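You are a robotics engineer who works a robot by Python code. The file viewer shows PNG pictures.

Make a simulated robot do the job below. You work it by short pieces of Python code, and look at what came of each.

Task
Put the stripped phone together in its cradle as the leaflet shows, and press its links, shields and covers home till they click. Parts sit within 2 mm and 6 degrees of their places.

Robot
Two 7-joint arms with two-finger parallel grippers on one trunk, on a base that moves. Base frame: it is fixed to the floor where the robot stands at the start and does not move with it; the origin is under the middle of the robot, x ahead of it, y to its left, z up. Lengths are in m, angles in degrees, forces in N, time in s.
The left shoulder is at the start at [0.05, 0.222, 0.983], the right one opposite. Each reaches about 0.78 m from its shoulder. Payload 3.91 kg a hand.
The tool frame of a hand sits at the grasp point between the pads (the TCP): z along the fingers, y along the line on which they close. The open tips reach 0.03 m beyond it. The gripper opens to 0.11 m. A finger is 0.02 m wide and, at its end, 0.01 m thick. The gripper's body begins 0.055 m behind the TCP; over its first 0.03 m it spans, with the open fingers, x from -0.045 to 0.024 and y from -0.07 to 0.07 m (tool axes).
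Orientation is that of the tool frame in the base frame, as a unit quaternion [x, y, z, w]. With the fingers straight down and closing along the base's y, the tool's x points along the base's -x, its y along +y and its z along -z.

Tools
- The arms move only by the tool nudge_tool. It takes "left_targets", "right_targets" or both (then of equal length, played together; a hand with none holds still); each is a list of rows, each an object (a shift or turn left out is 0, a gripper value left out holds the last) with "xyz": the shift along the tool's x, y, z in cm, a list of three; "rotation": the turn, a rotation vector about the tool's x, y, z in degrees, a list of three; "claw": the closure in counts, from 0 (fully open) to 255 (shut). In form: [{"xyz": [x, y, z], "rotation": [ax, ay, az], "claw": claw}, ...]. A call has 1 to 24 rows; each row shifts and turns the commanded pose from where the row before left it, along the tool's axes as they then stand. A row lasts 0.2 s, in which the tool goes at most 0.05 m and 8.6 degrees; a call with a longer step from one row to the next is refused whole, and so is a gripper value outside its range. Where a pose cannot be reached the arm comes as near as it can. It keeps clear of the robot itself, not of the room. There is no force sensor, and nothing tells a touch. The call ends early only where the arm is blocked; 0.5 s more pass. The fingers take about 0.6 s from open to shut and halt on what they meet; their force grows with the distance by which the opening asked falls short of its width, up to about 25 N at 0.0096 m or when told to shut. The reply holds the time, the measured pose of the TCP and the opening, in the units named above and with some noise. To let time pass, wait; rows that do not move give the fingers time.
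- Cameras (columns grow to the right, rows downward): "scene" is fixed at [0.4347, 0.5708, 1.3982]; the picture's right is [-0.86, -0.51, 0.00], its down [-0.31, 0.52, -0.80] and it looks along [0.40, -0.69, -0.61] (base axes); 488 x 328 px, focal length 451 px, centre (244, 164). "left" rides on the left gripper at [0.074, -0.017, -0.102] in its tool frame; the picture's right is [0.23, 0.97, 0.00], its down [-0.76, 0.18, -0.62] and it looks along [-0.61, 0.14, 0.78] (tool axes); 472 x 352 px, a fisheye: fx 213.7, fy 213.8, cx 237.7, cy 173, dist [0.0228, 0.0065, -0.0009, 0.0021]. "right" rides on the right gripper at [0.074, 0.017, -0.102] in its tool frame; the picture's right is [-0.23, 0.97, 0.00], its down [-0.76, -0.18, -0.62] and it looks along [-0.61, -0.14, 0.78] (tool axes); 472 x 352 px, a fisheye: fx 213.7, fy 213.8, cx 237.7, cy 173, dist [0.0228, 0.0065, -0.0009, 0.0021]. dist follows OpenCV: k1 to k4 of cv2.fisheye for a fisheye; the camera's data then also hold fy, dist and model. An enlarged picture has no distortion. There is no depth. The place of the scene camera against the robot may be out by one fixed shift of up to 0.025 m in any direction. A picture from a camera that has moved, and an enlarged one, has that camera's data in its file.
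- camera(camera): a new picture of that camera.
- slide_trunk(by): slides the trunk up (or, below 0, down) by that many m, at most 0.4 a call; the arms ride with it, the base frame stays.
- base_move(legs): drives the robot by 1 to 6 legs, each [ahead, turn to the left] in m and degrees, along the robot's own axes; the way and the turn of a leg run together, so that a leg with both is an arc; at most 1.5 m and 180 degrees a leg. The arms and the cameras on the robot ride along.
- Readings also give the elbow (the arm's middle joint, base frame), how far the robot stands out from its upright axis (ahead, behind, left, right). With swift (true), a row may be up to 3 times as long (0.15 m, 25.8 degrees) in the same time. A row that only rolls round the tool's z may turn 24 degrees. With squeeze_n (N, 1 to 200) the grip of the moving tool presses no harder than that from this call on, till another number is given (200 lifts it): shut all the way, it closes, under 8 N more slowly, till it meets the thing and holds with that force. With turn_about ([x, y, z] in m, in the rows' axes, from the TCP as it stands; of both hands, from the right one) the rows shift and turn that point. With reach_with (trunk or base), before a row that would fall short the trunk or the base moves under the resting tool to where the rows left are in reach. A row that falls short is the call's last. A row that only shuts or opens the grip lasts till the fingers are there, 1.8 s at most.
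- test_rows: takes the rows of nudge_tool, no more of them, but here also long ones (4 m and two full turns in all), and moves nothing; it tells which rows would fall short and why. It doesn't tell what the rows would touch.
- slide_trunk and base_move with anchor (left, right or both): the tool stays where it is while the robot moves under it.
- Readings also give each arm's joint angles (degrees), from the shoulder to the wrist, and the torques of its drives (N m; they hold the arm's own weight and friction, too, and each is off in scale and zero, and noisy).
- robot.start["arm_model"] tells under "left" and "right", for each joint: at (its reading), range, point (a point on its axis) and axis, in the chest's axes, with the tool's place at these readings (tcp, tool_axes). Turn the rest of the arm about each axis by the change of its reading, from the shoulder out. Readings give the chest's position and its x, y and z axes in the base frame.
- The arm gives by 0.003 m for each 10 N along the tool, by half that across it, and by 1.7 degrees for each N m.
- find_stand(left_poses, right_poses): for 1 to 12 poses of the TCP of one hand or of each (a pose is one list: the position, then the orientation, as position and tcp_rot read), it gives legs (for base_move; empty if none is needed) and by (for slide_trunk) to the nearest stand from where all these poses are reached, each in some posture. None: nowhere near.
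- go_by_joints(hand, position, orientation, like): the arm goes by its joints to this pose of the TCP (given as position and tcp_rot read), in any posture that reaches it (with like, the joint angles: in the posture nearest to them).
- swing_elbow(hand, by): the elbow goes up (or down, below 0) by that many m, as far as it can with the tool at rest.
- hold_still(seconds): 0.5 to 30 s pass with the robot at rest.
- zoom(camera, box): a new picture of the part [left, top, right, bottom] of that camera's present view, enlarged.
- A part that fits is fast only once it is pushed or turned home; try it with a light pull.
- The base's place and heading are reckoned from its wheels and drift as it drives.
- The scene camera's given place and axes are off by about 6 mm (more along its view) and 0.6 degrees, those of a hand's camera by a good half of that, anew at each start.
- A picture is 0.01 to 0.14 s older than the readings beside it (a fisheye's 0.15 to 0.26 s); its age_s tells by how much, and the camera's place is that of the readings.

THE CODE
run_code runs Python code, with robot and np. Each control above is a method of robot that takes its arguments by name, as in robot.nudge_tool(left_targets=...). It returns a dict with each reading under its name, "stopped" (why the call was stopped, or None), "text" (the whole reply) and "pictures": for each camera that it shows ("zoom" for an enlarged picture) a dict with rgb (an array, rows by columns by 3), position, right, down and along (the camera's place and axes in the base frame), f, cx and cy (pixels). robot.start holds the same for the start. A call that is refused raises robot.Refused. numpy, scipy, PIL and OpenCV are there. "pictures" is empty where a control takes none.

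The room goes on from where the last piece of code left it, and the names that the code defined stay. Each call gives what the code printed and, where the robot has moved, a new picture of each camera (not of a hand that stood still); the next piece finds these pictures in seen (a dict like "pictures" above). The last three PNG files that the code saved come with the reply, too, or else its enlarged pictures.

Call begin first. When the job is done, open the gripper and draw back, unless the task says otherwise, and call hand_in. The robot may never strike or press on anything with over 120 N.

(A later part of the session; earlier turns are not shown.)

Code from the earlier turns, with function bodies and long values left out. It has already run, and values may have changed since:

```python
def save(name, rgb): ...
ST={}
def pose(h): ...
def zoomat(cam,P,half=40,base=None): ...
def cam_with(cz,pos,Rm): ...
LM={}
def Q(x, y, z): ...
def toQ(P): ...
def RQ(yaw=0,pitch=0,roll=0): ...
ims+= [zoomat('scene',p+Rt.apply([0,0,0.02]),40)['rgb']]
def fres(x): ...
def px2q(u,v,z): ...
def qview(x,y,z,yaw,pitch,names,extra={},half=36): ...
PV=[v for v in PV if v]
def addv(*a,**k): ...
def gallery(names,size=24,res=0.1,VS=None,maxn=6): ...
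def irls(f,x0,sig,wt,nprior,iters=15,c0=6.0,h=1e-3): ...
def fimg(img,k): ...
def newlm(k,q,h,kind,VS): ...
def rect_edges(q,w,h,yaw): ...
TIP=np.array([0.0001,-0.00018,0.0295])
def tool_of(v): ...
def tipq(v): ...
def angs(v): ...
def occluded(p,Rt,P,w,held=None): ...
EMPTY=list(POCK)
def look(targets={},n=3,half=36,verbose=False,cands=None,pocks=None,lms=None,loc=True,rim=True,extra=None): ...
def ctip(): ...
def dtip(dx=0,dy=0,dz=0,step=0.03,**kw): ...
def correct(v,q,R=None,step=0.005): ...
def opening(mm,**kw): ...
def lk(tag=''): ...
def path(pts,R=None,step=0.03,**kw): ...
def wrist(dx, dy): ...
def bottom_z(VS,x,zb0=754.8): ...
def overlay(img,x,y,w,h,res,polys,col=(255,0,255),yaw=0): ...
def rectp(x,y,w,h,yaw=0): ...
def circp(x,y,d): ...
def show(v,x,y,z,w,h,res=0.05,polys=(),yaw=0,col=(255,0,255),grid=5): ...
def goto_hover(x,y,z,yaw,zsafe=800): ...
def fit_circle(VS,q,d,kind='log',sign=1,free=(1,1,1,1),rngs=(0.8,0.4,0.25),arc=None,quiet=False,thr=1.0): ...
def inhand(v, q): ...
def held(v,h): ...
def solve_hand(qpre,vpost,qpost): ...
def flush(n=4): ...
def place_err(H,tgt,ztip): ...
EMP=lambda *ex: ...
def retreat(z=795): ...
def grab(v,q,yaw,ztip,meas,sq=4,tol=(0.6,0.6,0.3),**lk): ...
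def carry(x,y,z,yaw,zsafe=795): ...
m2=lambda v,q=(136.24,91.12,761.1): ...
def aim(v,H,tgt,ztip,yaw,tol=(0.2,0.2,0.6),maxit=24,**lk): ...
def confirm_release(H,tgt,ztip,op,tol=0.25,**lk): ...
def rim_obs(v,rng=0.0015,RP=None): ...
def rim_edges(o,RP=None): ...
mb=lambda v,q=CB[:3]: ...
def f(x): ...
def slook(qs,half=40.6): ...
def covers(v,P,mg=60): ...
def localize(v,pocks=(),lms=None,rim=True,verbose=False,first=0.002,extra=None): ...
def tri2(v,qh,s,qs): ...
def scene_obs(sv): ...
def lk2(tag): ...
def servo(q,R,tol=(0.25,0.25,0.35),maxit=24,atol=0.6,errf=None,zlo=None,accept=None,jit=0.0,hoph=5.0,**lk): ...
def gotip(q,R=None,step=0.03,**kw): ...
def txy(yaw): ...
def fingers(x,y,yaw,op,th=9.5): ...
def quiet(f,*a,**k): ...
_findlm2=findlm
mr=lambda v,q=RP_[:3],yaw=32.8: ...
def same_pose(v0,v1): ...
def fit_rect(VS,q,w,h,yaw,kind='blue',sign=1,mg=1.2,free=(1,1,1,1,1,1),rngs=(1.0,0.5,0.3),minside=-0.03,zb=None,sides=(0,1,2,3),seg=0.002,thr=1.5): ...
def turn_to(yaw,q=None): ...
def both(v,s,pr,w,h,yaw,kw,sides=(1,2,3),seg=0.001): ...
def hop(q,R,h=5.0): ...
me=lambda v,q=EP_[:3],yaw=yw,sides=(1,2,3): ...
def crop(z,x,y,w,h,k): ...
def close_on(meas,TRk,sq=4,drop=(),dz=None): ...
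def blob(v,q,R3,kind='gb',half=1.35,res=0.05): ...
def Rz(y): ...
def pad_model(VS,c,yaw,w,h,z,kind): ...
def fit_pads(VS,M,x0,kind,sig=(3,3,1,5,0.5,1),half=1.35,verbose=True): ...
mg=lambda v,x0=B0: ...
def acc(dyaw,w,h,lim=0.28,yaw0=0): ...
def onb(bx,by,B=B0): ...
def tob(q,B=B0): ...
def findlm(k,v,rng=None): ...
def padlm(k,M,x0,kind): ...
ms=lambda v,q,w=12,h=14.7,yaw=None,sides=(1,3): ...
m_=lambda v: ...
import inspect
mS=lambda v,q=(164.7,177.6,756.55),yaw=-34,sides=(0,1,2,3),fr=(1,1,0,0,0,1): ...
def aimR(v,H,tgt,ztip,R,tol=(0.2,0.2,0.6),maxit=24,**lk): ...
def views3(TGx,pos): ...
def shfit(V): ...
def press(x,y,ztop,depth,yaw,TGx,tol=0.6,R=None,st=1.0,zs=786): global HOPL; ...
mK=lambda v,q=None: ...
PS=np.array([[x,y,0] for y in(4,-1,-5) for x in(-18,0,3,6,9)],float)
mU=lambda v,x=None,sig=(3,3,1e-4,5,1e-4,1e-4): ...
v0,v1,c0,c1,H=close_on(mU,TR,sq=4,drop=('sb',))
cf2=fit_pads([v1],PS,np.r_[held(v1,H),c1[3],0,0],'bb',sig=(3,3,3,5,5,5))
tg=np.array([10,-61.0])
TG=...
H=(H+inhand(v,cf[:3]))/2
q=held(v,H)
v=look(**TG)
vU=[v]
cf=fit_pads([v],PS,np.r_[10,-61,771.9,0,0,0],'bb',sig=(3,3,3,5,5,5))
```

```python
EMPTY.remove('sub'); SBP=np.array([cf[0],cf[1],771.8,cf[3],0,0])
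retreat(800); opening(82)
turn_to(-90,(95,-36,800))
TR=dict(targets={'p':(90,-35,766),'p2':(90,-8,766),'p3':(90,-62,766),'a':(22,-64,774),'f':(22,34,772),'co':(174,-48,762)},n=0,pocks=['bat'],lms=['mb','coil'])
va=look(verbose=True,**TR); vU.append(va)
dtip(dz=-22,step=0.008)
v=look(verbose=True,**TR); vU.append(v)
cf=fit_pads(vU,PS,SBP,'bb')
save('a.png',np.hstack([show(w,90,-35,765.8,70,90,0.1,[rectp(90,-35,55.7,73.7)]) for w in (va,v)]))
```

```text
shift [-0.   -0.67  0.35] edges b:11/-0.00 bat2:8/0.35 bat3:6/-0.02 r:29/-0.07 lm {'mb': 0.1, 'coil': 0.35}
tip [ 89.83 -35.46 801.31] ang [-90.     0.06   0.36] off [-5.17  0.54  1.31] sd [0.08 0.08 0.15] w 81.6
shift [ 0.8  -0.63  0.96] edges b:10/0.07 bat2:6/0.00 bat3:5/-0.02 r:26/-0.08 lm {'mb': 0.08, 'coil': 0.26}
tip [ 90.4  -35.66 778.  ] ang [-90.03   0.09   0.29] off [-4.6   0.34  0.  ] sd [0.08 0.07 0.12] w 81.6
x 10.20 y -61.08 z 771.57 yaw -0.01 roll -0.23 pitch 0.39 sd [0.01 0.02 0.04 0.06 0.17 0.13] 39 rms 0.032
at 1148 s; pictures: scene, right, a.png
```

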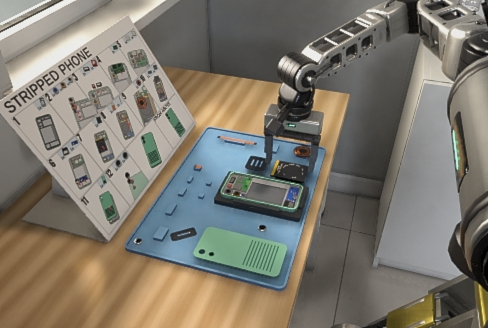

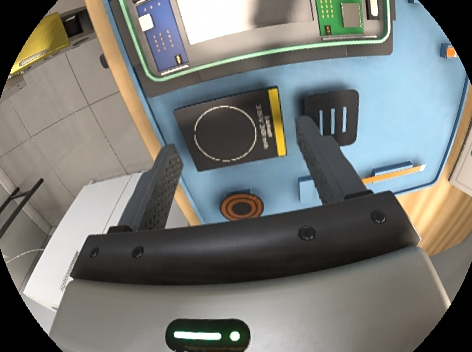

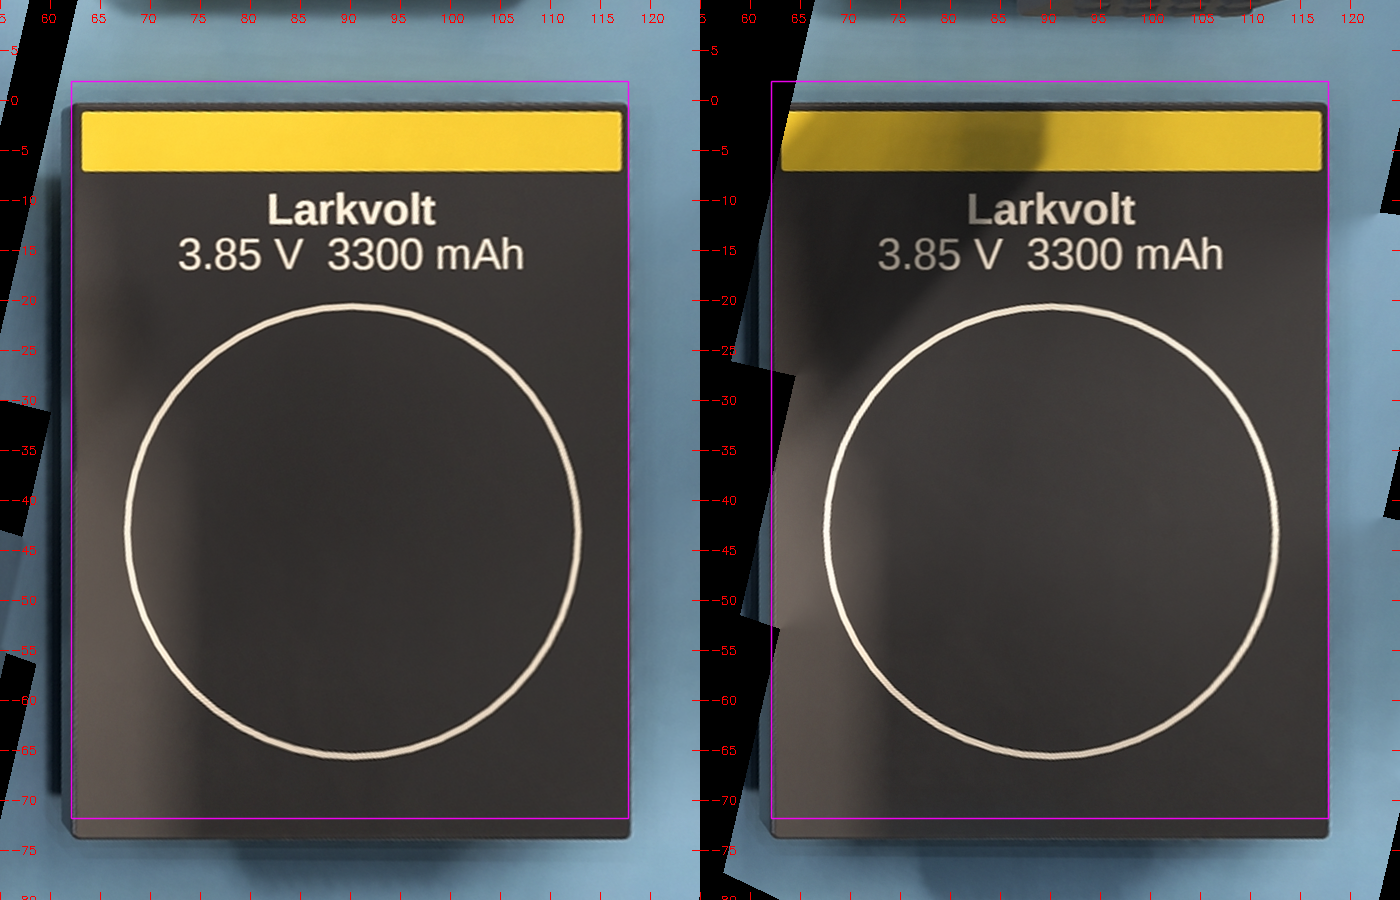

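```python
padlm('sb',PS,np.array([10.17,-61.07,771.7,0.1,0,0]),'bb')
VS_=[w for w in PV if covers(w,Q(90,-37,766),60)]; print(len(VS_))
for VV in (VS_,[va,v],VS_+[va,v]):
    br=fit_rect(VV,(90.1,-37,765.8),55.7,73.7,0,kind='log',sign=1,mg=3,seg=0.004)
    bb_=fit_rect(VV,(90.1,-4.1,765.9),54,6,0,kind='rb',sign=-1,mg=1,minside=-9,seg=0.003)
    bc=fit_circle(VV,(90.2,-43.1,765.9),45.7,kind='log',sign=-1)
    print()
```

```text
1
x 89.96 y -36.86 z 765.83 w 55.81 h 73.67 yaw -0.02 sd [0.1  0.04 0.91 0.26 0.34 0.08] n [16 16 12  8] med 0.016
x 89.96 y -3.91 z 765.93 w 54.06 h 6.09 yaw -0.08 sd [0.16 0.17 0.96 0.34 0.06 0.11] n [ 1  1 17 17] med 0.013
x 89.93 y -42.86 z 765.84 d 45.61 sd [0.2  0.06 1.81 0.42] 24 med 0.012

x 90.82 y -37.22 z 764.55 w 55.74 h 74.23 yaw 0.12 sd [0.58 0.06 0.47 0.99 0.24 0.07] n [ 0 34 23 24] med 0.037
x 90.04 y -4.16 z 766.07 w 53.89 h 5.98 yaw 0.03 sd [0.4  0.08 0.82 0.36 0.05 0.08] n [ 1  2 34 33] med 0.015
x 90.95 y -43.41 z 764.26 d 46.14 sd [0.27 0.1  0.58 0.18] 48 med 0.029

x 89.95 y -37.02 z 765.83 w 55.81 h 73.55 yaw 0.00 sd [0.03 0.02 0.08 0.07 0.06 0.05] n [16 48 35 36] med 0.056
x 89.19 y -4.33 z 767.98 w 53.17 h 5.93 yaw -0.01 sd [0.14 0.04 0.32 0.27 0.04 0.07] n [ 2  2 51 50] med 0.033
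x 89.97 y -43.00 z 766.37 d 45.51 sd [0.03 0.03 0.08 0.04] 72 med 0.071
at 1148 s; pictures: none, as the robot has not moved
```

```python
TR=dict(targets={'p':(90,-35,766),'p2':(88,-10,766),'p3':(88,-62,766),'a':(22,-64,774),'f':(22,34,772)},n=0,pocks=['bat'],lms=['mb','sb'])
opening(79.5)
gotip(v['ctip']+np.array([90.1,-37.05,770])-v['tip'],step=0.003); v=look(verbose=True,**TR)
gotip(v['ctip']+np.array([90.1,-37.05,763.5])-v['tip'],step=0.002); HOPL=0.7
v=servo((90.1,-37.05,763.1),RQ(-90),tol=(0.8,0.35,0.45),hoph=3,maxit=16,**TR)
def mB(v,q=(90.1,-43.1,765.85),fz=0):
    return fit_circle([v],q,45.6,kind='log',sign=-1,free=(1,1,fz,0),arc=np.arange(0,360,7.5))
def yB(v,q):
    return fit_rect([v],(q[0],q[1]+39,q[2]),54,6,0,kind='rb',sign=-1,mg=1,minside=-9,seg=0.003,free=(1,1,0,0,0,1))[5]
v0,v1,c0,c1,H=close_on(mB,TR,sq=6)
mB(v0,fz=1); cz=mB(v1,fz=1); print(yB(v0,c0),yB(v1,c1))
save('a.png',np.hstack([show(w,90,-37,765.8,70,90,0.1,[rectp(c0[0],c0[1]+6,55.7,73.7)]) for w in (v0,v1)]))
```

```text
shift [-0.06 -0.51 -0.44] edges b:9/0.00 bat2:6/-0.02 bat3:5/0.03 r:24/-0.06 lm {'mb': 0.07, 'sb': 0.03}
tip [ 89.86 -37.62 770.76] ang [-90.08  -0.04   0.28] off [-4.83 -0.23  0.76] sd [0.06 0.08 0.13] w 79.8
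tip [ 89.88 -37.18 763.95] ang [-90.1    0.1    0.31] off [-5.05 -0.36  1.21] sd [0.06 0.08 0.12] w 79.8
tip [ 89.85 -37.18 762.97] ang [-90.11   0.09   0.32] off [-5.08 -0.36  1.22] sd [0.06 0.08 0.12] w 79.8
  ok after 1 e [-0.25 -0.13 -0.13] a [-0.16  0.29  0.11]
tip [ 89.88 -37.17 762.97] ang [-90.12   0.09   0.33] off [-5.06 -0.35  1.21] sd [0.06 0.08 0.12] w 79.8
x 90.19 y -43.23 z 765.85 d 45.60 sd [0.03 0.02 0.   0.  ] 48 med 0.038
width 0.0733
tip [ 89.91 -37.33 762.95] ang [-90.14   0.09   0.28] off [-5.02 -0.51  1.19] sd [0.06 0.08 0.12] w 73.3
hand moved [ 0.04 -0.16 -0.03]
x 90.16 y -43.29 z 765.85 d 45.60 sd [0.02 0.02 0.   0.  ] 48 med 0.016
H [-0.2851 -5.956  -2.8802] direct [-0.2534 -5.9454 -2.9347]
x 90.07 y -43.19 z 766.05 d 45.60 sd [0.06 0.03 0.09 0.  ] 48 med 0.014
x 90.10 y -43.27 z 765.94 d 45.60 sd [0.06 0.03 0.09 0.  ] 48 med 0.007
x 90.22 y -4.22 z 765.85 w 54.00 h 6.00 yaw -0.06 sd [0.17 0.03 0.   0.   0.   0.11] n [ 0  1 17 16] med 0.011
x 90.19 y -4.26 z 765.85 w 54.00 h 6.00 yaw -0.09 sd [0.17 0.03 0.   0.   0.   0.11] n [ 0  1 17 16] med 0.015
-0.05931185598378016 -0.09254469332421687
at 1155 s; pictures: scene, right, a.png
```

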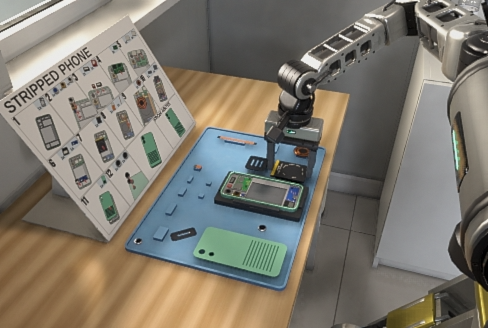

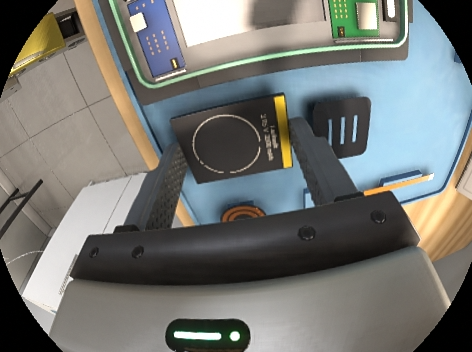

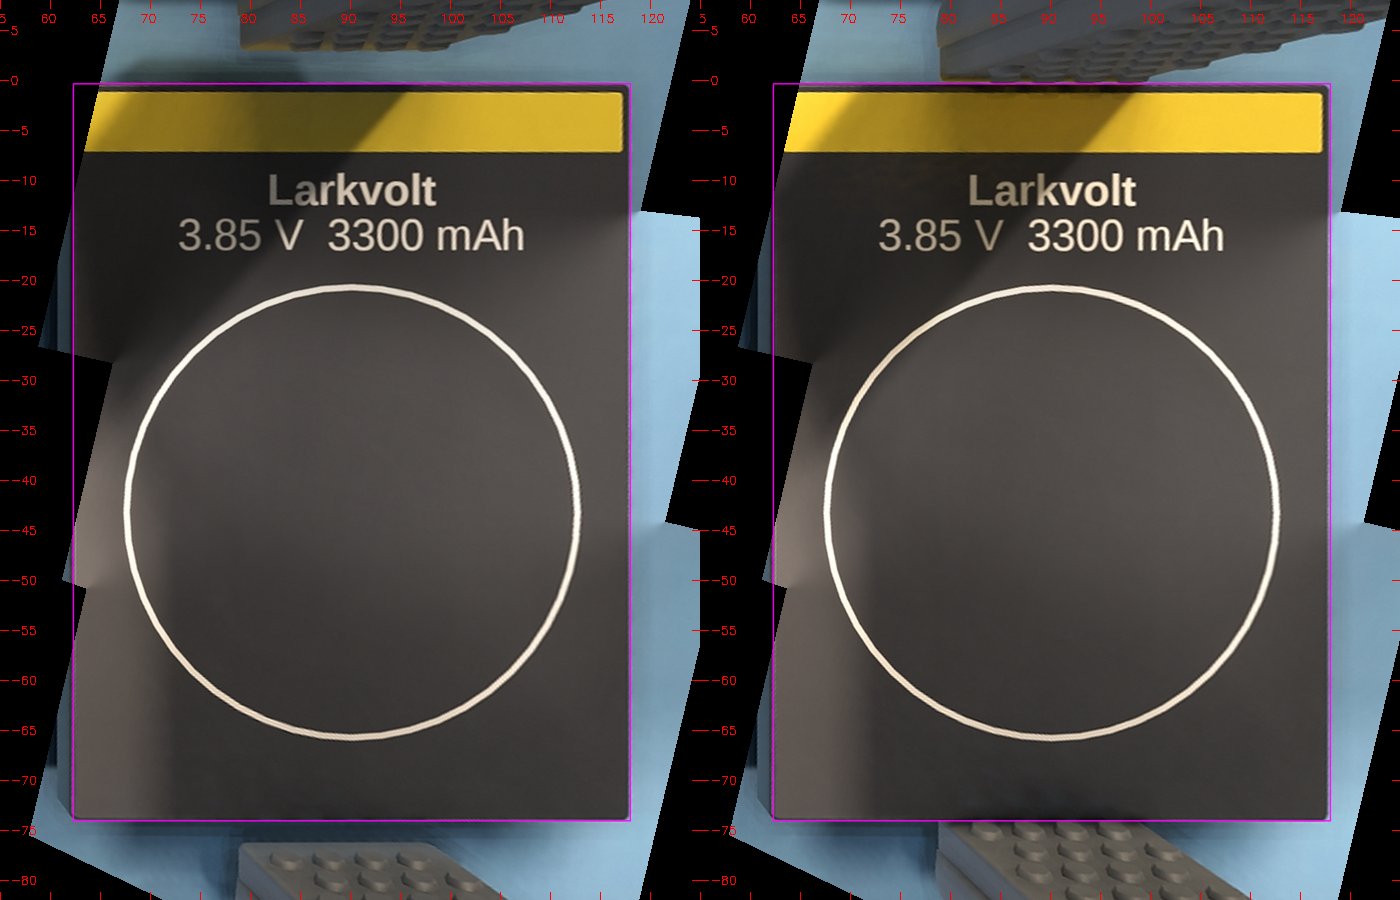

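```python
H=inhand(v1,(90.14,-43.28,765.9)); LM.pop('txt'); tg=np.array([-6,-16.0]); EMPTY.remove('bat')
carry(-1.2,-10,785,-90.07,zsafe=795)
TG=dict(targets={'p':(-6,-16,778),'p2':(-8,14,776),'k':(-26,-64,774),'s':(14,-64,772),'c':(-30,55,774),'r':(-84.75,-24.69,758)},n=0,pocks=[],lms=['mb','sb','spk','ring1'])
v=look(verbose=True,**TG)
q=held(v,H); print(q); c=mB(v,q); cz=mB(v,q,1); print(yB(v,c))
save('a.png',show(v,-6,-10,q[2],90,130,0.12,[rectp(q[0],q[1]+6,55.7,73.7)]))
```

```text
shift [ 0.47 -0.18  0.22] edges b:10/0.02 l:24/-0.11 r:8/0.10 t:8/-0.06 lm {'spk': 0.04, 'ring1': 0.08}
tip [ -6.34 -10.81 785.65] ang [-90.14   0.05   0.2 ] off [-5.14 -0.81  0.65] sd [0.06 0.06 0.08] w 73.3
[ -6.1176 -16.7597 788.6132]
x -6.08 y -16.74 z 788.61 d 45.60 sd [0.03 0.02 0.   0.  ] 41 med 0.024
x -6.16 y -16.71 z 788.77 d 45.60 sd [0.06 0.03 0.1  0.  ] 41 med 0.023
x -6.08 y 22.24 z 788.61 w 54.00 h 6.00 yaw -0.09 sd [0.17 0.03 0.   0.   0.   0.13] n [ 1  0 15 15] med 0.013
-0.09012032585160185
at 1160 s; pictures: scene, right, a.png
```

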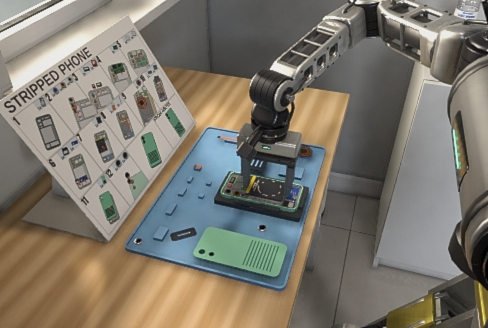

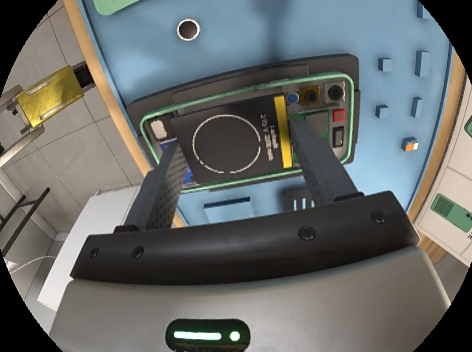

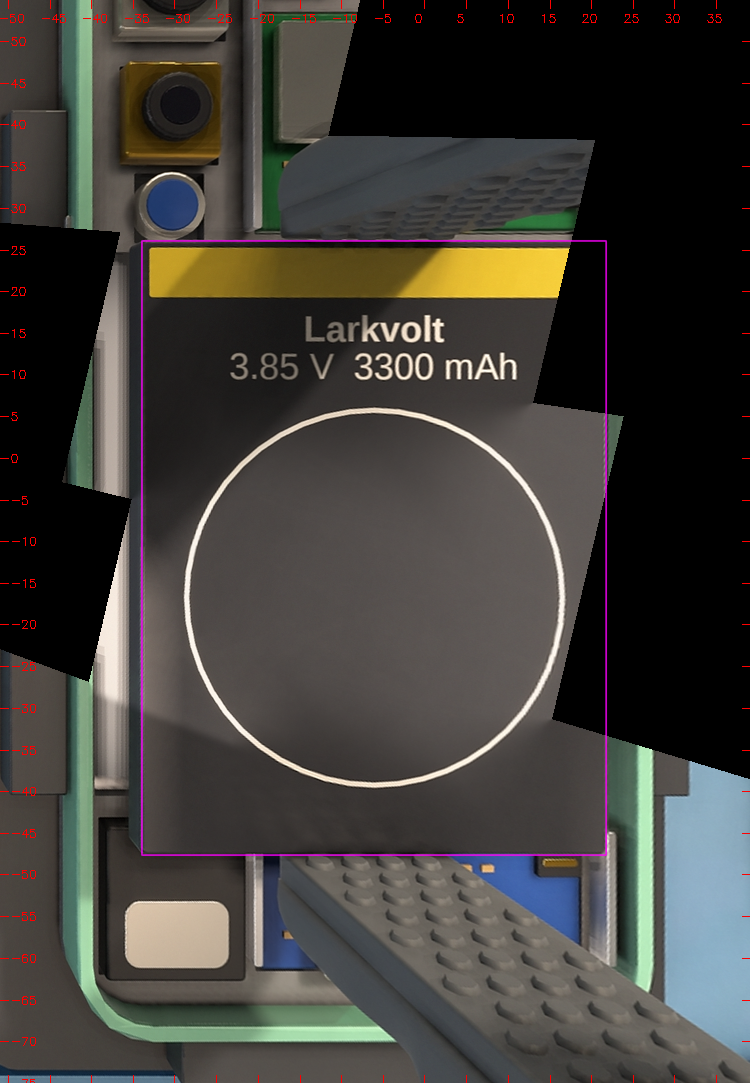

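```python
TG=dict(targets={'p':(-6,-16,778),'p2':(-22,10,776),'k':(-26,-64,774),'s':(22,-60,772),'c':(-26,62,774),'r':(-84.75,-24.69,758),'rr':(34,0,776)},n=0,pocks=['bat'],lms=['sb','spk','ring1'])
TG['pocks']=[]
HOPL=0.7
v=aim(v,H,tg,775.0,-90.05,tol=(0.17,0.17,0.55),jit=0.25,atol=0.6,accept=acc(90.05,55.7,73.7,0.28),maxit=40,**TG)
q=held(v,H); print(q,v['info']); c=mB(v,q); cz=mB(v,q,1); print(yB(v,c))
save('a.png',show(v,-6,-10,q[2],90,130,0.12,[rectp(-6,-10,55.7,73.7)]))
```

```text
tip [ -5.67 -10.   776.32] ang [-90.13   0.13   0.32] off [-4.59 -0.76  1.47] sd [0.05 0.05 0.07] w 73.3
tip [ -5.97  -9.08 775.09] ang [-90.16   0.05   0.31] off [-4.34  0.22  1.56] sd [0.05 0.05 0.06] w 73.3
m2 a 328 tip [ -6.25 -10.1  774.88] ang [-90.1   -0.62   0.  ] off [-4.49 -0.32  1.39] sd [0.05 0.05 0.06] w 73.3
m2 a 321 tip [ -6.19 -10.39 774.93] ang [-90.09  -0.1   -0.18] off [-4.45 -0.63  1.4 ] sd [0.05 0.05 0.06] w 73.3
m2 a 335 tip [ -5.44  -9.86 774.85] ang [-90.09  -0.55   0.  ] off [-3.69 -0.18  1.3 ] sd [0.05 0.05 0.07] w 73.3
m0 a 110 tip [ -5.37 -10.06 774.89] ang [-90.09   0.19   0.12] off [-3.47 -0.34  1.31] sd [0.05 0.06 0.07] w 73.3
m1 a  95 tip [ -6.39  -9.22 775.  ] ang [-90.12  -0.09  -0.25] off [-4.35  0.5   1.41] sd [0.05 0.05 0.07] w 73.3
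tip [ -6.69 -10.93 775.04] ang [-90.07   0.05  -0.23] off [-4.95 -0.26  1.45] sd [0.05 0.05 0.07] w 73.3
m1 a 152 tip [ -6.88  -9.94 775.1 ] ang [-90.09   0.12   0.13] off [-4.95 -0.1   1.51] sd [0.05 0.05 0.07] w 73.3
m2 a 242 tip [ -6.14  -9.32 775.23] ang [-90.09   0.15   0.11] off [-4.29  0.54  1.65] sd [0.05 0.05 0.07] w 73.3
m1 a 301 tip [ -5.81 -10.2  775.  ] ang [-89.67  -0.01  -0.2 ] off [-3.95 -0.27  1.45] sd [0.05 0.05 0.07] w 73.3
m0 a 180 tip [ -6.14 -10.6  775.22] ang [-89.64  -0.    -0.25] off [-4.2  -0.61  1.67] sd [0.05 0.05 0.07] w 73.3
m2 a  19 tip [ -6.35  -9.79 774.97] ang [-90.06   0.02  -0.15] off [-4.4   0.11  1.42] sd [0.05 0.05 0.07] w 73.3
m2 a 156 tip [ -5.92  -9.97 775.02] ang [-90.07  -0.02  -0.23] off [-3.95 -0.02  1.48] sd [0.05 0.05 0.07] w 73.3
m0 a 122 tip [ -6.33 -10.71 774.81] ang [-90.1    0.16   0.03] off [-4.32 -0.7   1.27] sd [0.05 0.05 0.07] w 73.3
m0 a 250 tip [ -6.   -10.61 775.26] ang [-90.06   0.07   0.2 ] off [-4.04 -0.66  1.72] sd [0.05 0.05 0.07] w 73.3
m2 a 184 tip [ -7.07 -10.32 774.94] ang [-90.05   0.01   0.11] off [-5.18 -0.4   1.44] sd [0.05 0.05 0.07] w 73.3
tip [ -6.21  -9.99 774.95] ang [-90.15   0.19   0.06] off [-5.26 -0.37  1.46] sd [0.05 0.05 0.06] w 73.3
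  ok after 17 e [ 0.02  0.07 -0.05] a [-0.2   0.02  0.11]
[ -5.9822 -15.9258 777.9316] shift [ 0.13 -0.26 -0.46] edges b:9/0.00 l:32/-0.01 r:28/-0.00 t:9/0.02 lm {'spk': 0.02, 'ring1': 0.09}
x -5.97 y -15.94 z 777.93 d 45.60 sd [0.02 0.03 0.   0.  ] 44 med 0.016
x -5.99 y -15.93 z 777.98 d 45.60 sd [0.06 0.03 0.09 0.  ] 44 med 0.020
x -6.03 y 23.03 z 777.93 w 54.00 h 6.00 yaw -0.05 sd [0.13 0.03 0.   0.   0.   0.11] n [ 1  1 16 16] med 0.021
-0.05171737875680858
at 1203 s; pictures: scene, right, a.png
```

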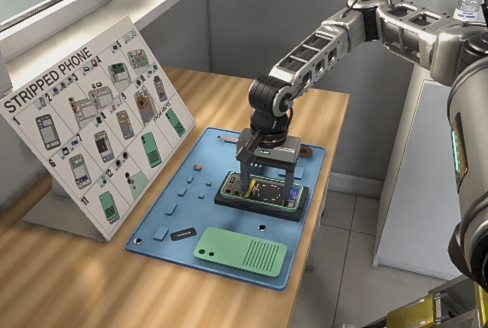

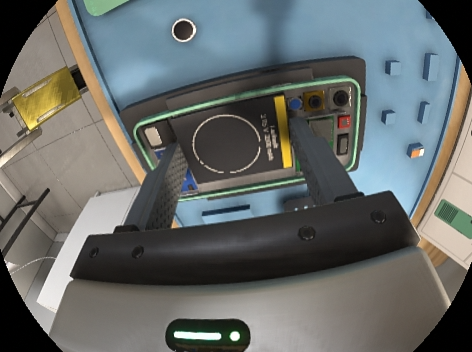

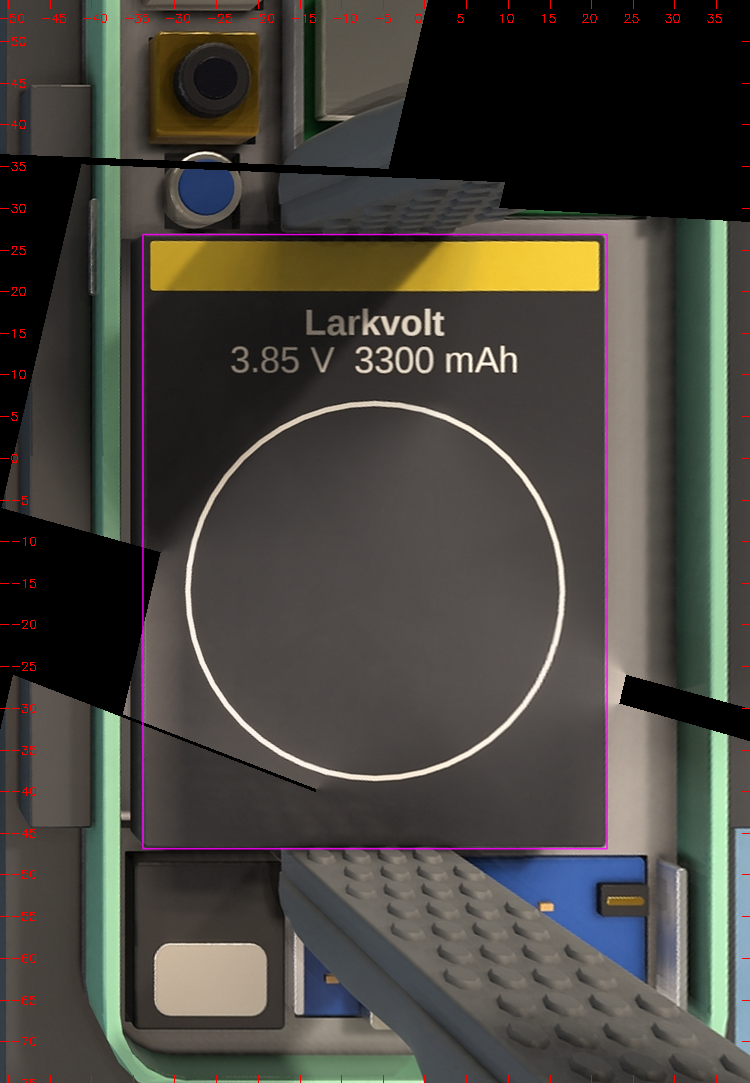

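```python
opening(77.2); v=look(**TG); vBt=[v]
c=mB(v,(-6,-16,774.6),1); print(yB(v,c))
a=show(v,-6,-10,c[2],90,130,0.14,[rectp(-6,-10,55.7,73.7)])
retreat(800); opening(30); turn_to(0,(8,50,800))
TGm=dict(targets={'p':(-6,-16,775),'p2':(5,25,773),'a':(24,-50,773),'k':(-24,-55,774),'t':(24,66,776),'l':(-30,30,775)},n=0,pocks=[],lms=['mb','sb','spk'])
v=look(verbose=True,**TGm); vBt.append(v)
c=fit_circle(vBt,(-6,-16,774.6),45.6,kind='log',sign=-1,arc=np.arange(0,360,7.5))
br=fit_rect(vBt,(-6,-10,774.6),55.7,73.7,0,kind='log',sign=1,mg=3,seg=0.004)
save('a.png',np.hstack([a,show(v,-6,-10,c[2],90,130,0.14,[rectp(-6,-10,55.7,73.7)])]))
```

```text
tip [ -6.17  -9.88 774.97] ang [-90.14   0.19   0.07] off [-5.22 -0.26  1.47] sd [0.05 0.06 0.07] w 77.8
x -5.98 y -15.82 z 773.57 d 45.60 sd [0.06 0.03 0.09 0.  ] 46 med 0.010
x -5.97 y 23.13 z 773.57 w 54.00 h 6.00 yaw -0.03 sd [0.12 0.03 0.   0.   0.   0.12] n [ 1  1 15 16] med 0.023
-0.029661994543227658
shift [-0.3  -0.1   0.12] edges l:30/-0.02 r:24/0.01 t:9/-0.02 lm {'mb': 0.03}
tip [  3.46  50.   801.13] ang [-0.27 -0.34 -0.24] off [-4.54  0.    1.13] sd [0.05 0.08 0.13] w 30.5
x -5.95 y -15.85 z 773.51 d 45.60 sd [0.03 0.02 0.06 0.03] 94 med 0.015
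x -6.16 y -10.03 z 774.93 w 55.36 h 73.21 yaw -0.01 sd [0.04 0.04 0.3  0.13 0.2  0.08] n [14 16 18 23] med 0.039
at 1214 s; pictures: scene, right, a.png
```

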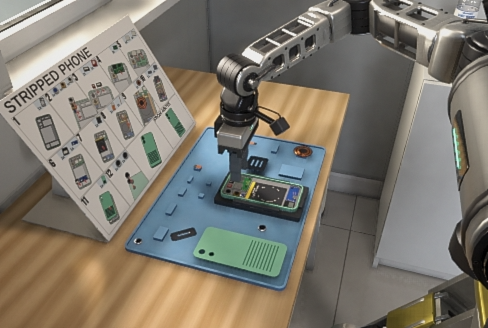

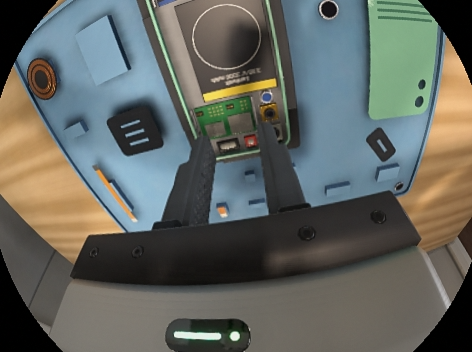

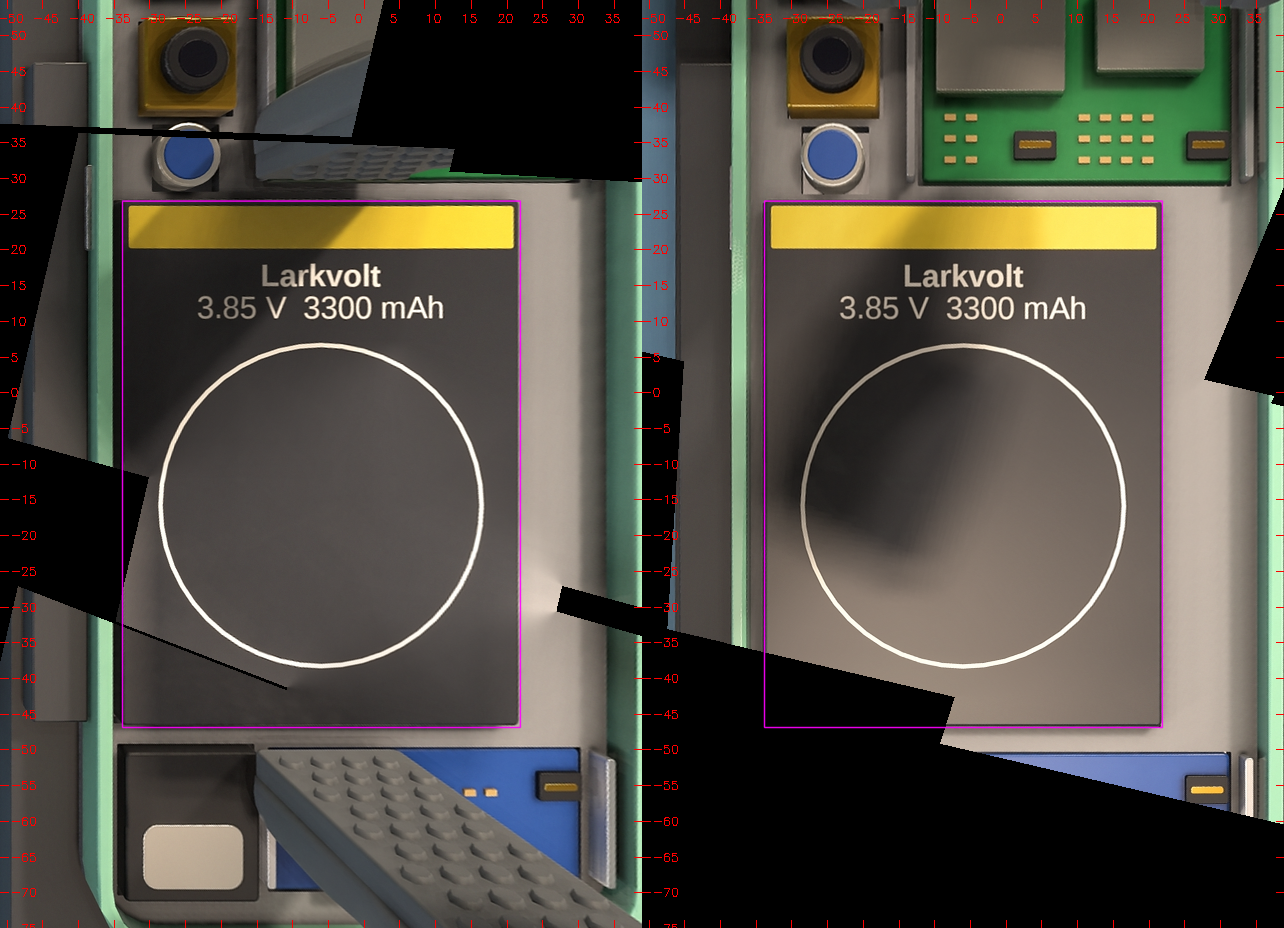

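```python
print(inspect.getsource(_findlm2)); print(LM['ring1'])
BC=c.copy()
TL=dict(targets={'p':(45,160,762),'t':(22,68,776),'t2':(-22,60,776),'pd':(10,36,772),'g':(168,150,761),'f':(168,70,761)},n=0,pocks=[],lms=['mb','fl1','fl2'])
VL=[]
for (x,y,z,yaw) in [(49,150,785,0),(20,150,785,-60),(80,160,785,30),(0,160,790,-90)]:
    if not VL: goto_hover(x,y,z,yaw,zsafe=800)
    else: gotip((x,y,z),RQ(yaw),step=0.015)
    flush(1); VL.append(look(verbose=True,**TL))
VL0=[w for w in PV if covers(w,Q(45,160,762),60)]
ims=[show(w,45,160,762.5,30,34,0.08) for w in VL+VL0]
ims+=[np.zeros_like(ims[0])]*(-len(ims)%4)
save('a.png',np.vstack([np.hstack(ims[i:i+4]) for i in range(0,len(ims),4)]))
```

```text
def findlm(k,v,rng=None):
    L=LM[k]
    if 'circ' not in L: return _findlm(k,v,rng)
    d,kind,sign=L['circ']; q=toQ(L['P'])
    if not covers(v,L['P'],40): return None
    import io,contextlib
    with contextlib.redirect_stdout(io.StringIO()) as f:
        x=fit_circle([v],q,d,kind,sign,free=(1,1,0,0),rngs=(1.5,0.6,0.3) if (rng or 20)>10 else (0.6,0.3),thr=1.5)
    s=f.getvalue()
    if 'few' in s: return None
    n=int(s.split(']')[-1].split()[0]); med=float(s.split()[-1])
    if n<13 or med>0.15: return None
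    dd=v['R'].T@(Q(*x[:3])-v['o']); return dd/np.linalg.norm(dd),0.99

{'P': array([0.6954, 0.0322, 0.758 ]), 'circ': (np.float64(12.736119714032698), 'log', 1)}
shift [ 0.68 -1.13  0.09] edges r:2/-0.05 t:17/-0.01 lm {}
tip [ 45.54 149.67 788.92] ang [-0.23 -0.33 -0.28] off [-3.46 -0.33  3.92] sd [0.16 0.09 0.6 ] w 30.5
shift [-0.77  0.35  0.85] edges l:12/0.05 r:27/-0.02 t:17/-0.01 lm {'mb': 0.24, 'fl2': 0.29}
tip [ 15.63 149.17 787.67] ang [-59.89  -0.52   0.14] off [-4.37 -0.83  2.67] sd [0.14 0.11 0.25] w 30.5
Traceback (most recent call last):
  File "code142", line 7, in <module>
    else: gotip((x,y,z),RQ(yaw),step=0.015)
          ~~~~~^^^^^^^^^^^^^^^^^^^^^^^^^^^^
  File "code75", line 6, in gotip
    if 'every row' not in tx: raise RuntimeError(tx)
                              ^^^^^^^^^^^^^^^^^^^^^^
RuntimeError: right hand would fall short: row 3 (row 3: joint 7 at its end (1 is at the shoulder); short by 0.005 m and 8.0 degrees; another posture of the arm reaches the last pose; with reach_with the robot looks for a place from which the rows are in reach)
at 1219 s; pictures: scene, right, 4781_zoom.png, 4782_zoom.png, 4783_zoom.png
```

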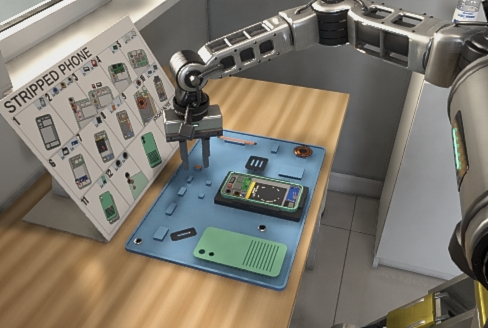

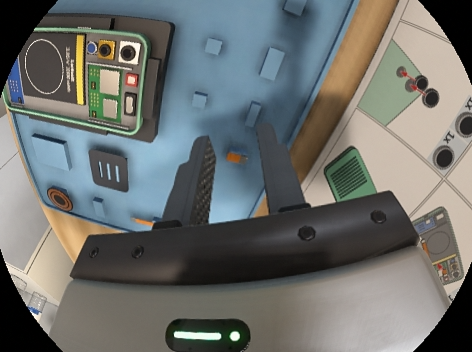

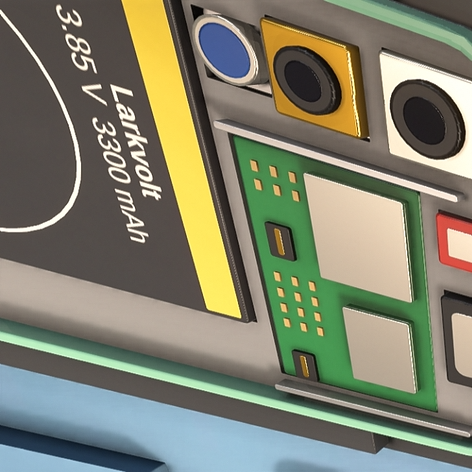

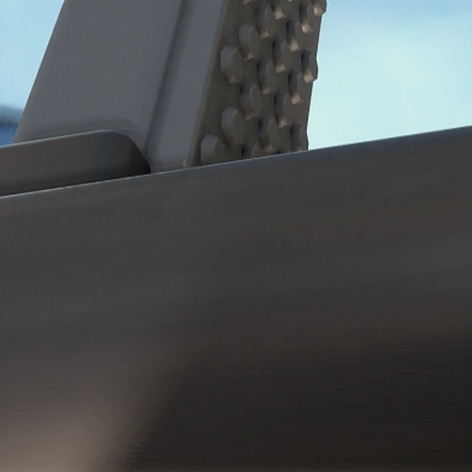

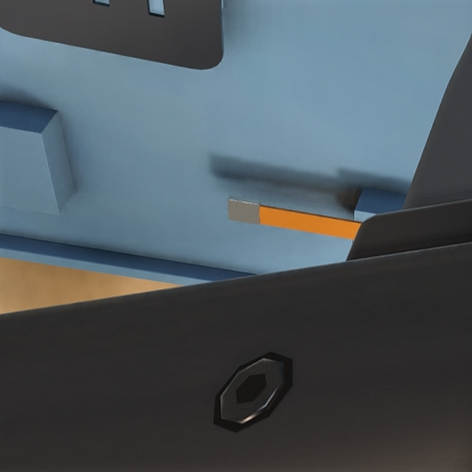

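```python
LM['bc']=dict(P=Q(*BC[:3]),circ=(45.6,'log',-1))
raw=[]
for (x,y,z,yaw) in [(-10,160,785,-90),(-90,165,780,0),(45,60,790,-90)]:
    gotip((*ctip()[:2],800)); gotip((x,y,800),RQ(yaw),step=0.015); gotip((x,y,z),step=0.01)
    flush(1); w=look(verbose=True,**TL); VL.append(w)
    raw.append(zoomat('right',Q(45,160,762),20,cam_with(w['c'],w['o'],w['R']))['rgb'])
VL0=[w for w in PV if covers(w,Q(45,160,762),60)]
ims=[show(w,45,160,762.5,30,34,0.08) for w in VL+VL0]
ims+=[np.zeros_like(ims[0])]*(-len(ims)%4)
save('a.png',np.vstack([np.hstack(ims[i:i+4]) for i in range(0,len(ims),4)]))
save('b.png',np.hstack(raw))
```

```text
shift [-0.43  0.55  0.31] edges l:14/0.02 r:36/-0.05 t:17/-0.01 lm {'mb': 0.15}
tip [-13.63 159.49 787.09] ang [-90.39  -0.22   0.48] off [-3.63 -0.51  2.09] sd [0.2  0.22 0.28] w 30.5
shift [-0.99  0.08 -0.22] edges l:18/-0.02 r:14/0.19 t:17/0.05 lm {'mb': 0.05, 'fl1': 0.74}
tip [-95.   165.51 783.02] ang [-0.44 -0.46 -0.  ] off [-5.    0.51  3.02] sd [0.27 0.16 0.33] w 30.5
shift [-0.4  -0.04  0.32] edges l:10/-0.03 r:10/0.01 t:17/-0.04 lm {'mb': 0.07}
tip [ 41.43  59.29 792.8 ] ang [-89.98  -0.     0.56] off [-3.57 -0.71  2.8 ] sd [0.06 0.06 0.13] w 30.5
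at 1233 s; pictures: scene, right, a.png, b.png
```

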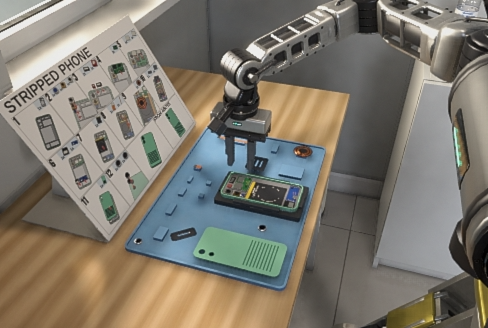

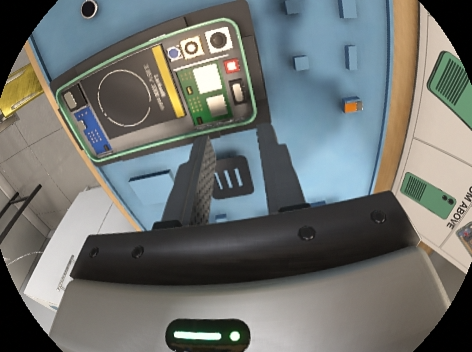

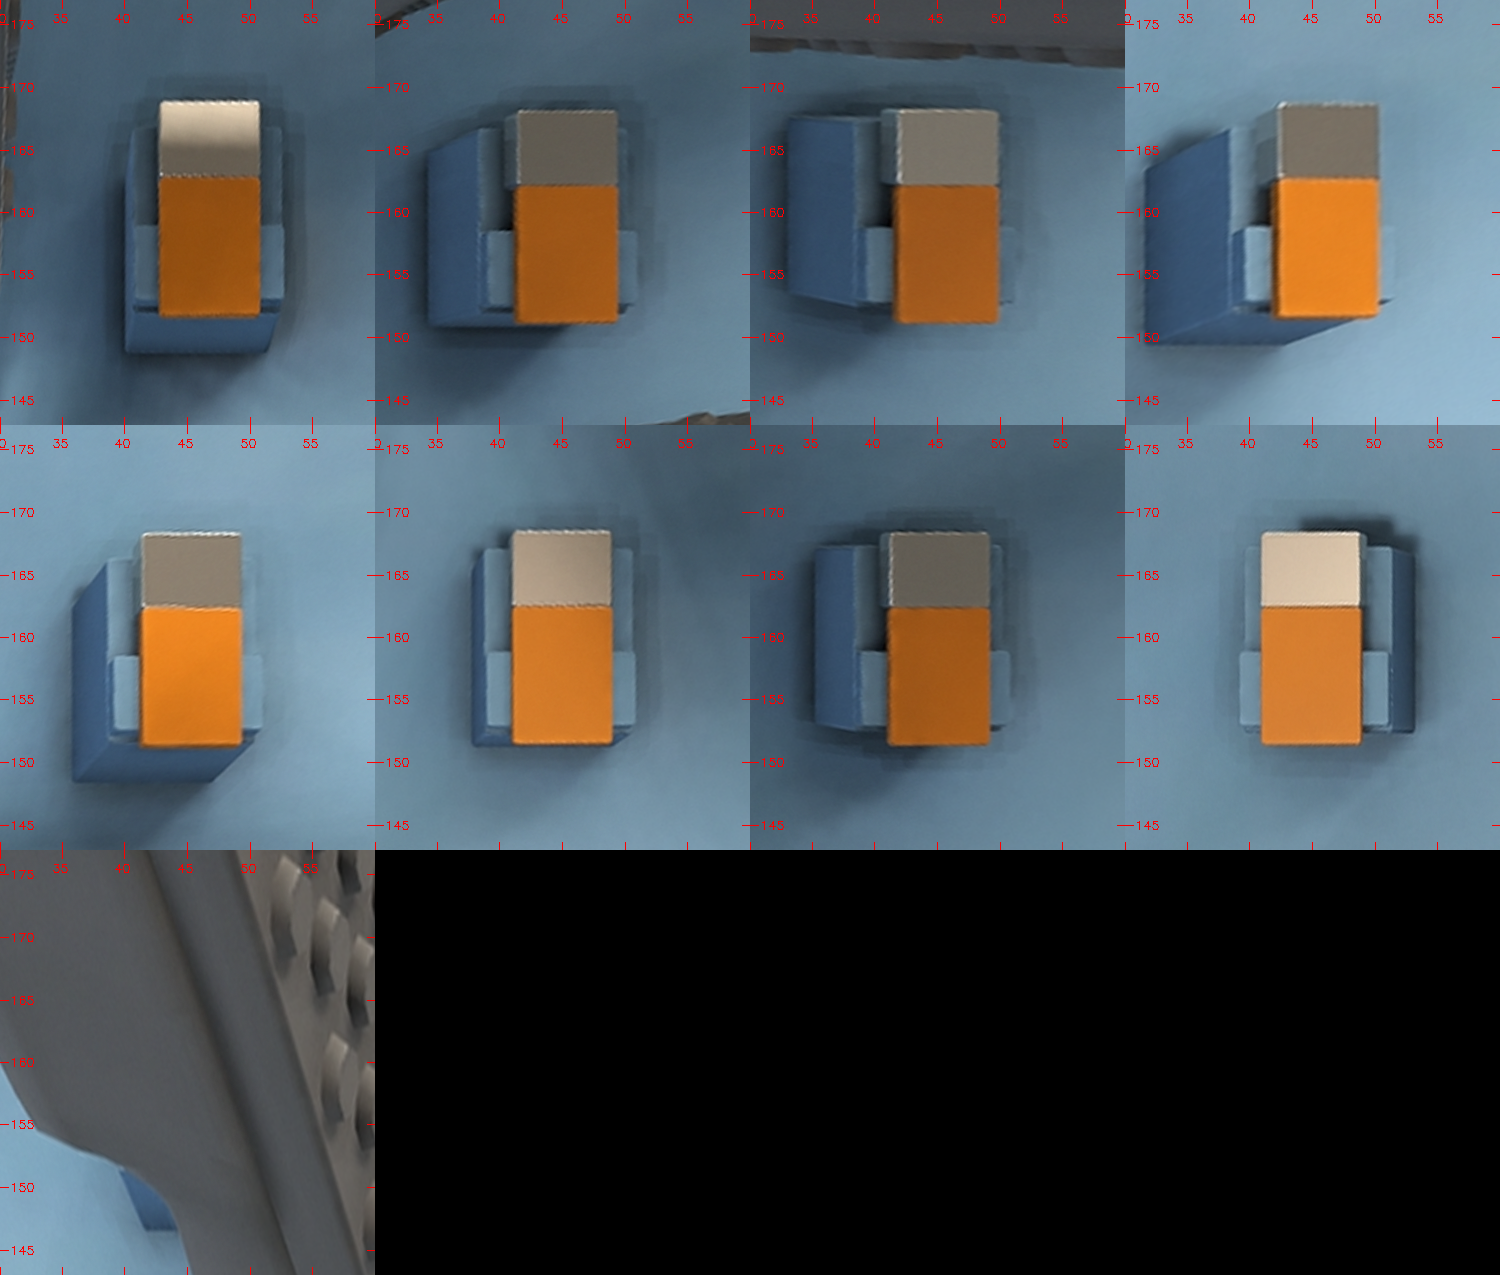

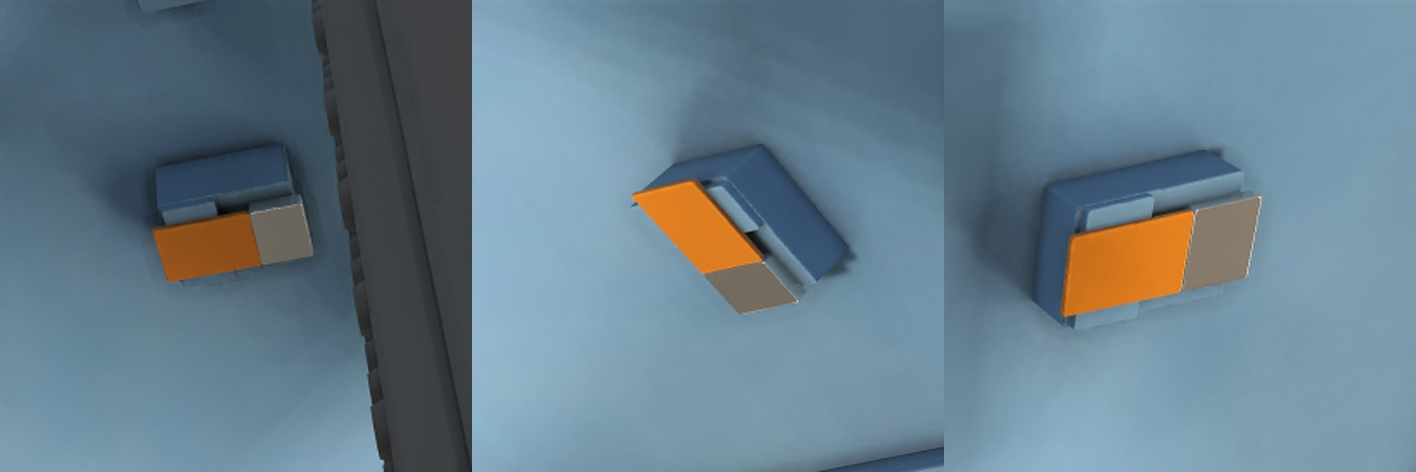

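```python
lk_=fit_rect([w for w in VL0 if toQ(w['o'])[0]<200][:3],(45,156.9,762.7),8,11,0,kind='rb',sign=-1,mg=1,seg=0.0015)
mL=lambda v,q=None,fr=(1,1,0,0,0,1),yaw=0: fit_rect([v],lk_[:3] if q is None else q,8,11,yaw,kind='rb',sign=-1,mg=1,seg=0.0015,free=fr,minside=-9,rngs=(1.5,0.5,0.3))
LM['link']=dict(P=Q(*lk_[:3]),rect=(np.r_[lk_[:3],8,11,0],dict(kind='rb',sign=-1,mg=1,seg=0.0015)))
opening(22)
goto_hover(49,160,770,-90,zsafe=797)
TR=dict(targets={'p':(45,160,762),'t':(22,68,776),'t2':(-22,60,776),'pd':(10,36,772)},n=0,pocks=[],lms=['mb','link'])
v=look(verbose=True,**TR); c=mL(v)
save('a.png',show(v,45,160,762.7,40,50,0.07,[rectp(*c[:2],8,11,c[5])]+fingers(*v['tip'][:2],-90,22,10)))
```

```text
x 44.98 y 156.89 z 763.02 w 7.83 h 10.94 yaw 0.02 sd [0.05 0.04 0.26 0.2  0.09 0.82] n [ 5 10  6  9] med 0.007
shift [-0.32  1.22 -0.21] edges l:17/-0.16 r:37/0.03 t:17/0.04 lm {'mb': 0.2, 'link': 0.03}
tip [ 44.31 160.68 774.79] ang [-89.97  -0.01   0.6 ] off [-4.69  0.68  4.79] sd [0.08 0.05 0.13] w 22.2
x 45.01 y 156.88 z 763.02 w 8.00 h 11.00 yaw 0.06 sd [0.06 0.06 0.   0.   0.   1.13] n [5 5 4 4] med 0.091
at 1237 s; pictures: scene, right, a.png
```

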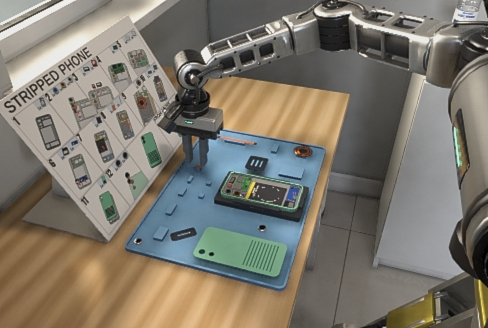

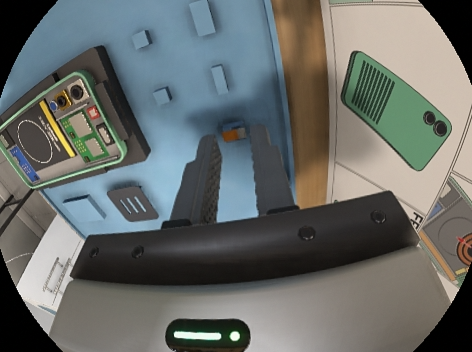

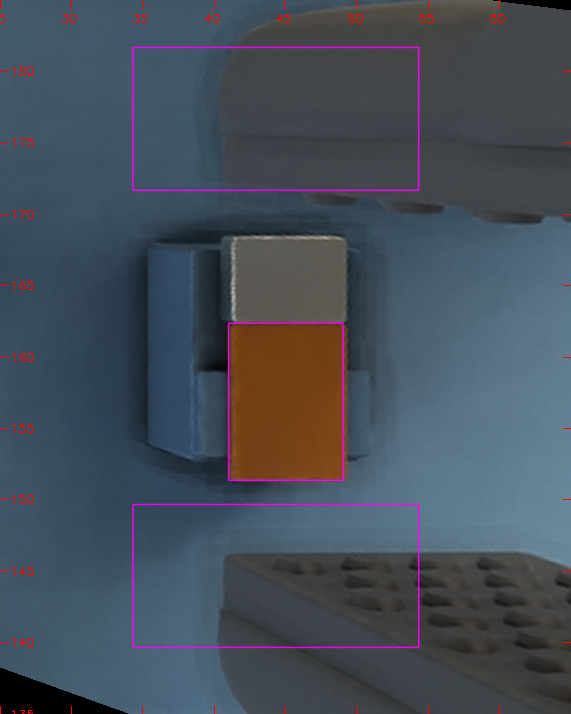

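```python
p,R=pose('right'); print('reading tip',toQ(p+R.apply(TIP)),'vision',v['tip'],'cmd',ctip())
for w in (vBt[0],vBt[1],VL[0],VL[2],VL[4],v):
    p,R=w['pose']; print(np.round(w['tip'],1),np.round(toQ(p+R.apply(TIP))-w['tip'],1),np.round(w['tip']-w['ctip'],1))
print(ST['right_joint angles'],ST['chest position'],ST['trunk travel left (down, up)'])
```

```text
reading tip [ 46.0219 162.5396 774.8997] vision [ 44.3081 160.6842 774.7944] cmd [ 49. 160. 770.]
[ -6.2  -9.9 775. ] [0.9 1.9 0.6] [-5.2 -0.3  1.5]
[  3.5  50.  801.1] [ 1.3  1.9 -0.1] [-4.5  0.   1.1]
[ 45.5 149.7 788.9] [-0.4  1.5  0.2] [-3.5 -0.3  3.9]
[-13.6 159.5 787.1] [ 1.   2.  -0.7] [-3.6 -0.5  2.1]
[ 41.4  59.3 792.8] [0.5 2.  0.2] [-3.6 -0.7  2.8]
[ 44.3 160.7 774.8] [1.7 1.9 0.1] [-4.7  0.7  4.8]
[84.4, 39.0, -99.3, 70.7, -90.3, 76.0, -57.3] [0.3184, 0.0765, 1.0881] [-0.331, 0.152]
at 1237 s; pictures: none, as the robot has not moved
```

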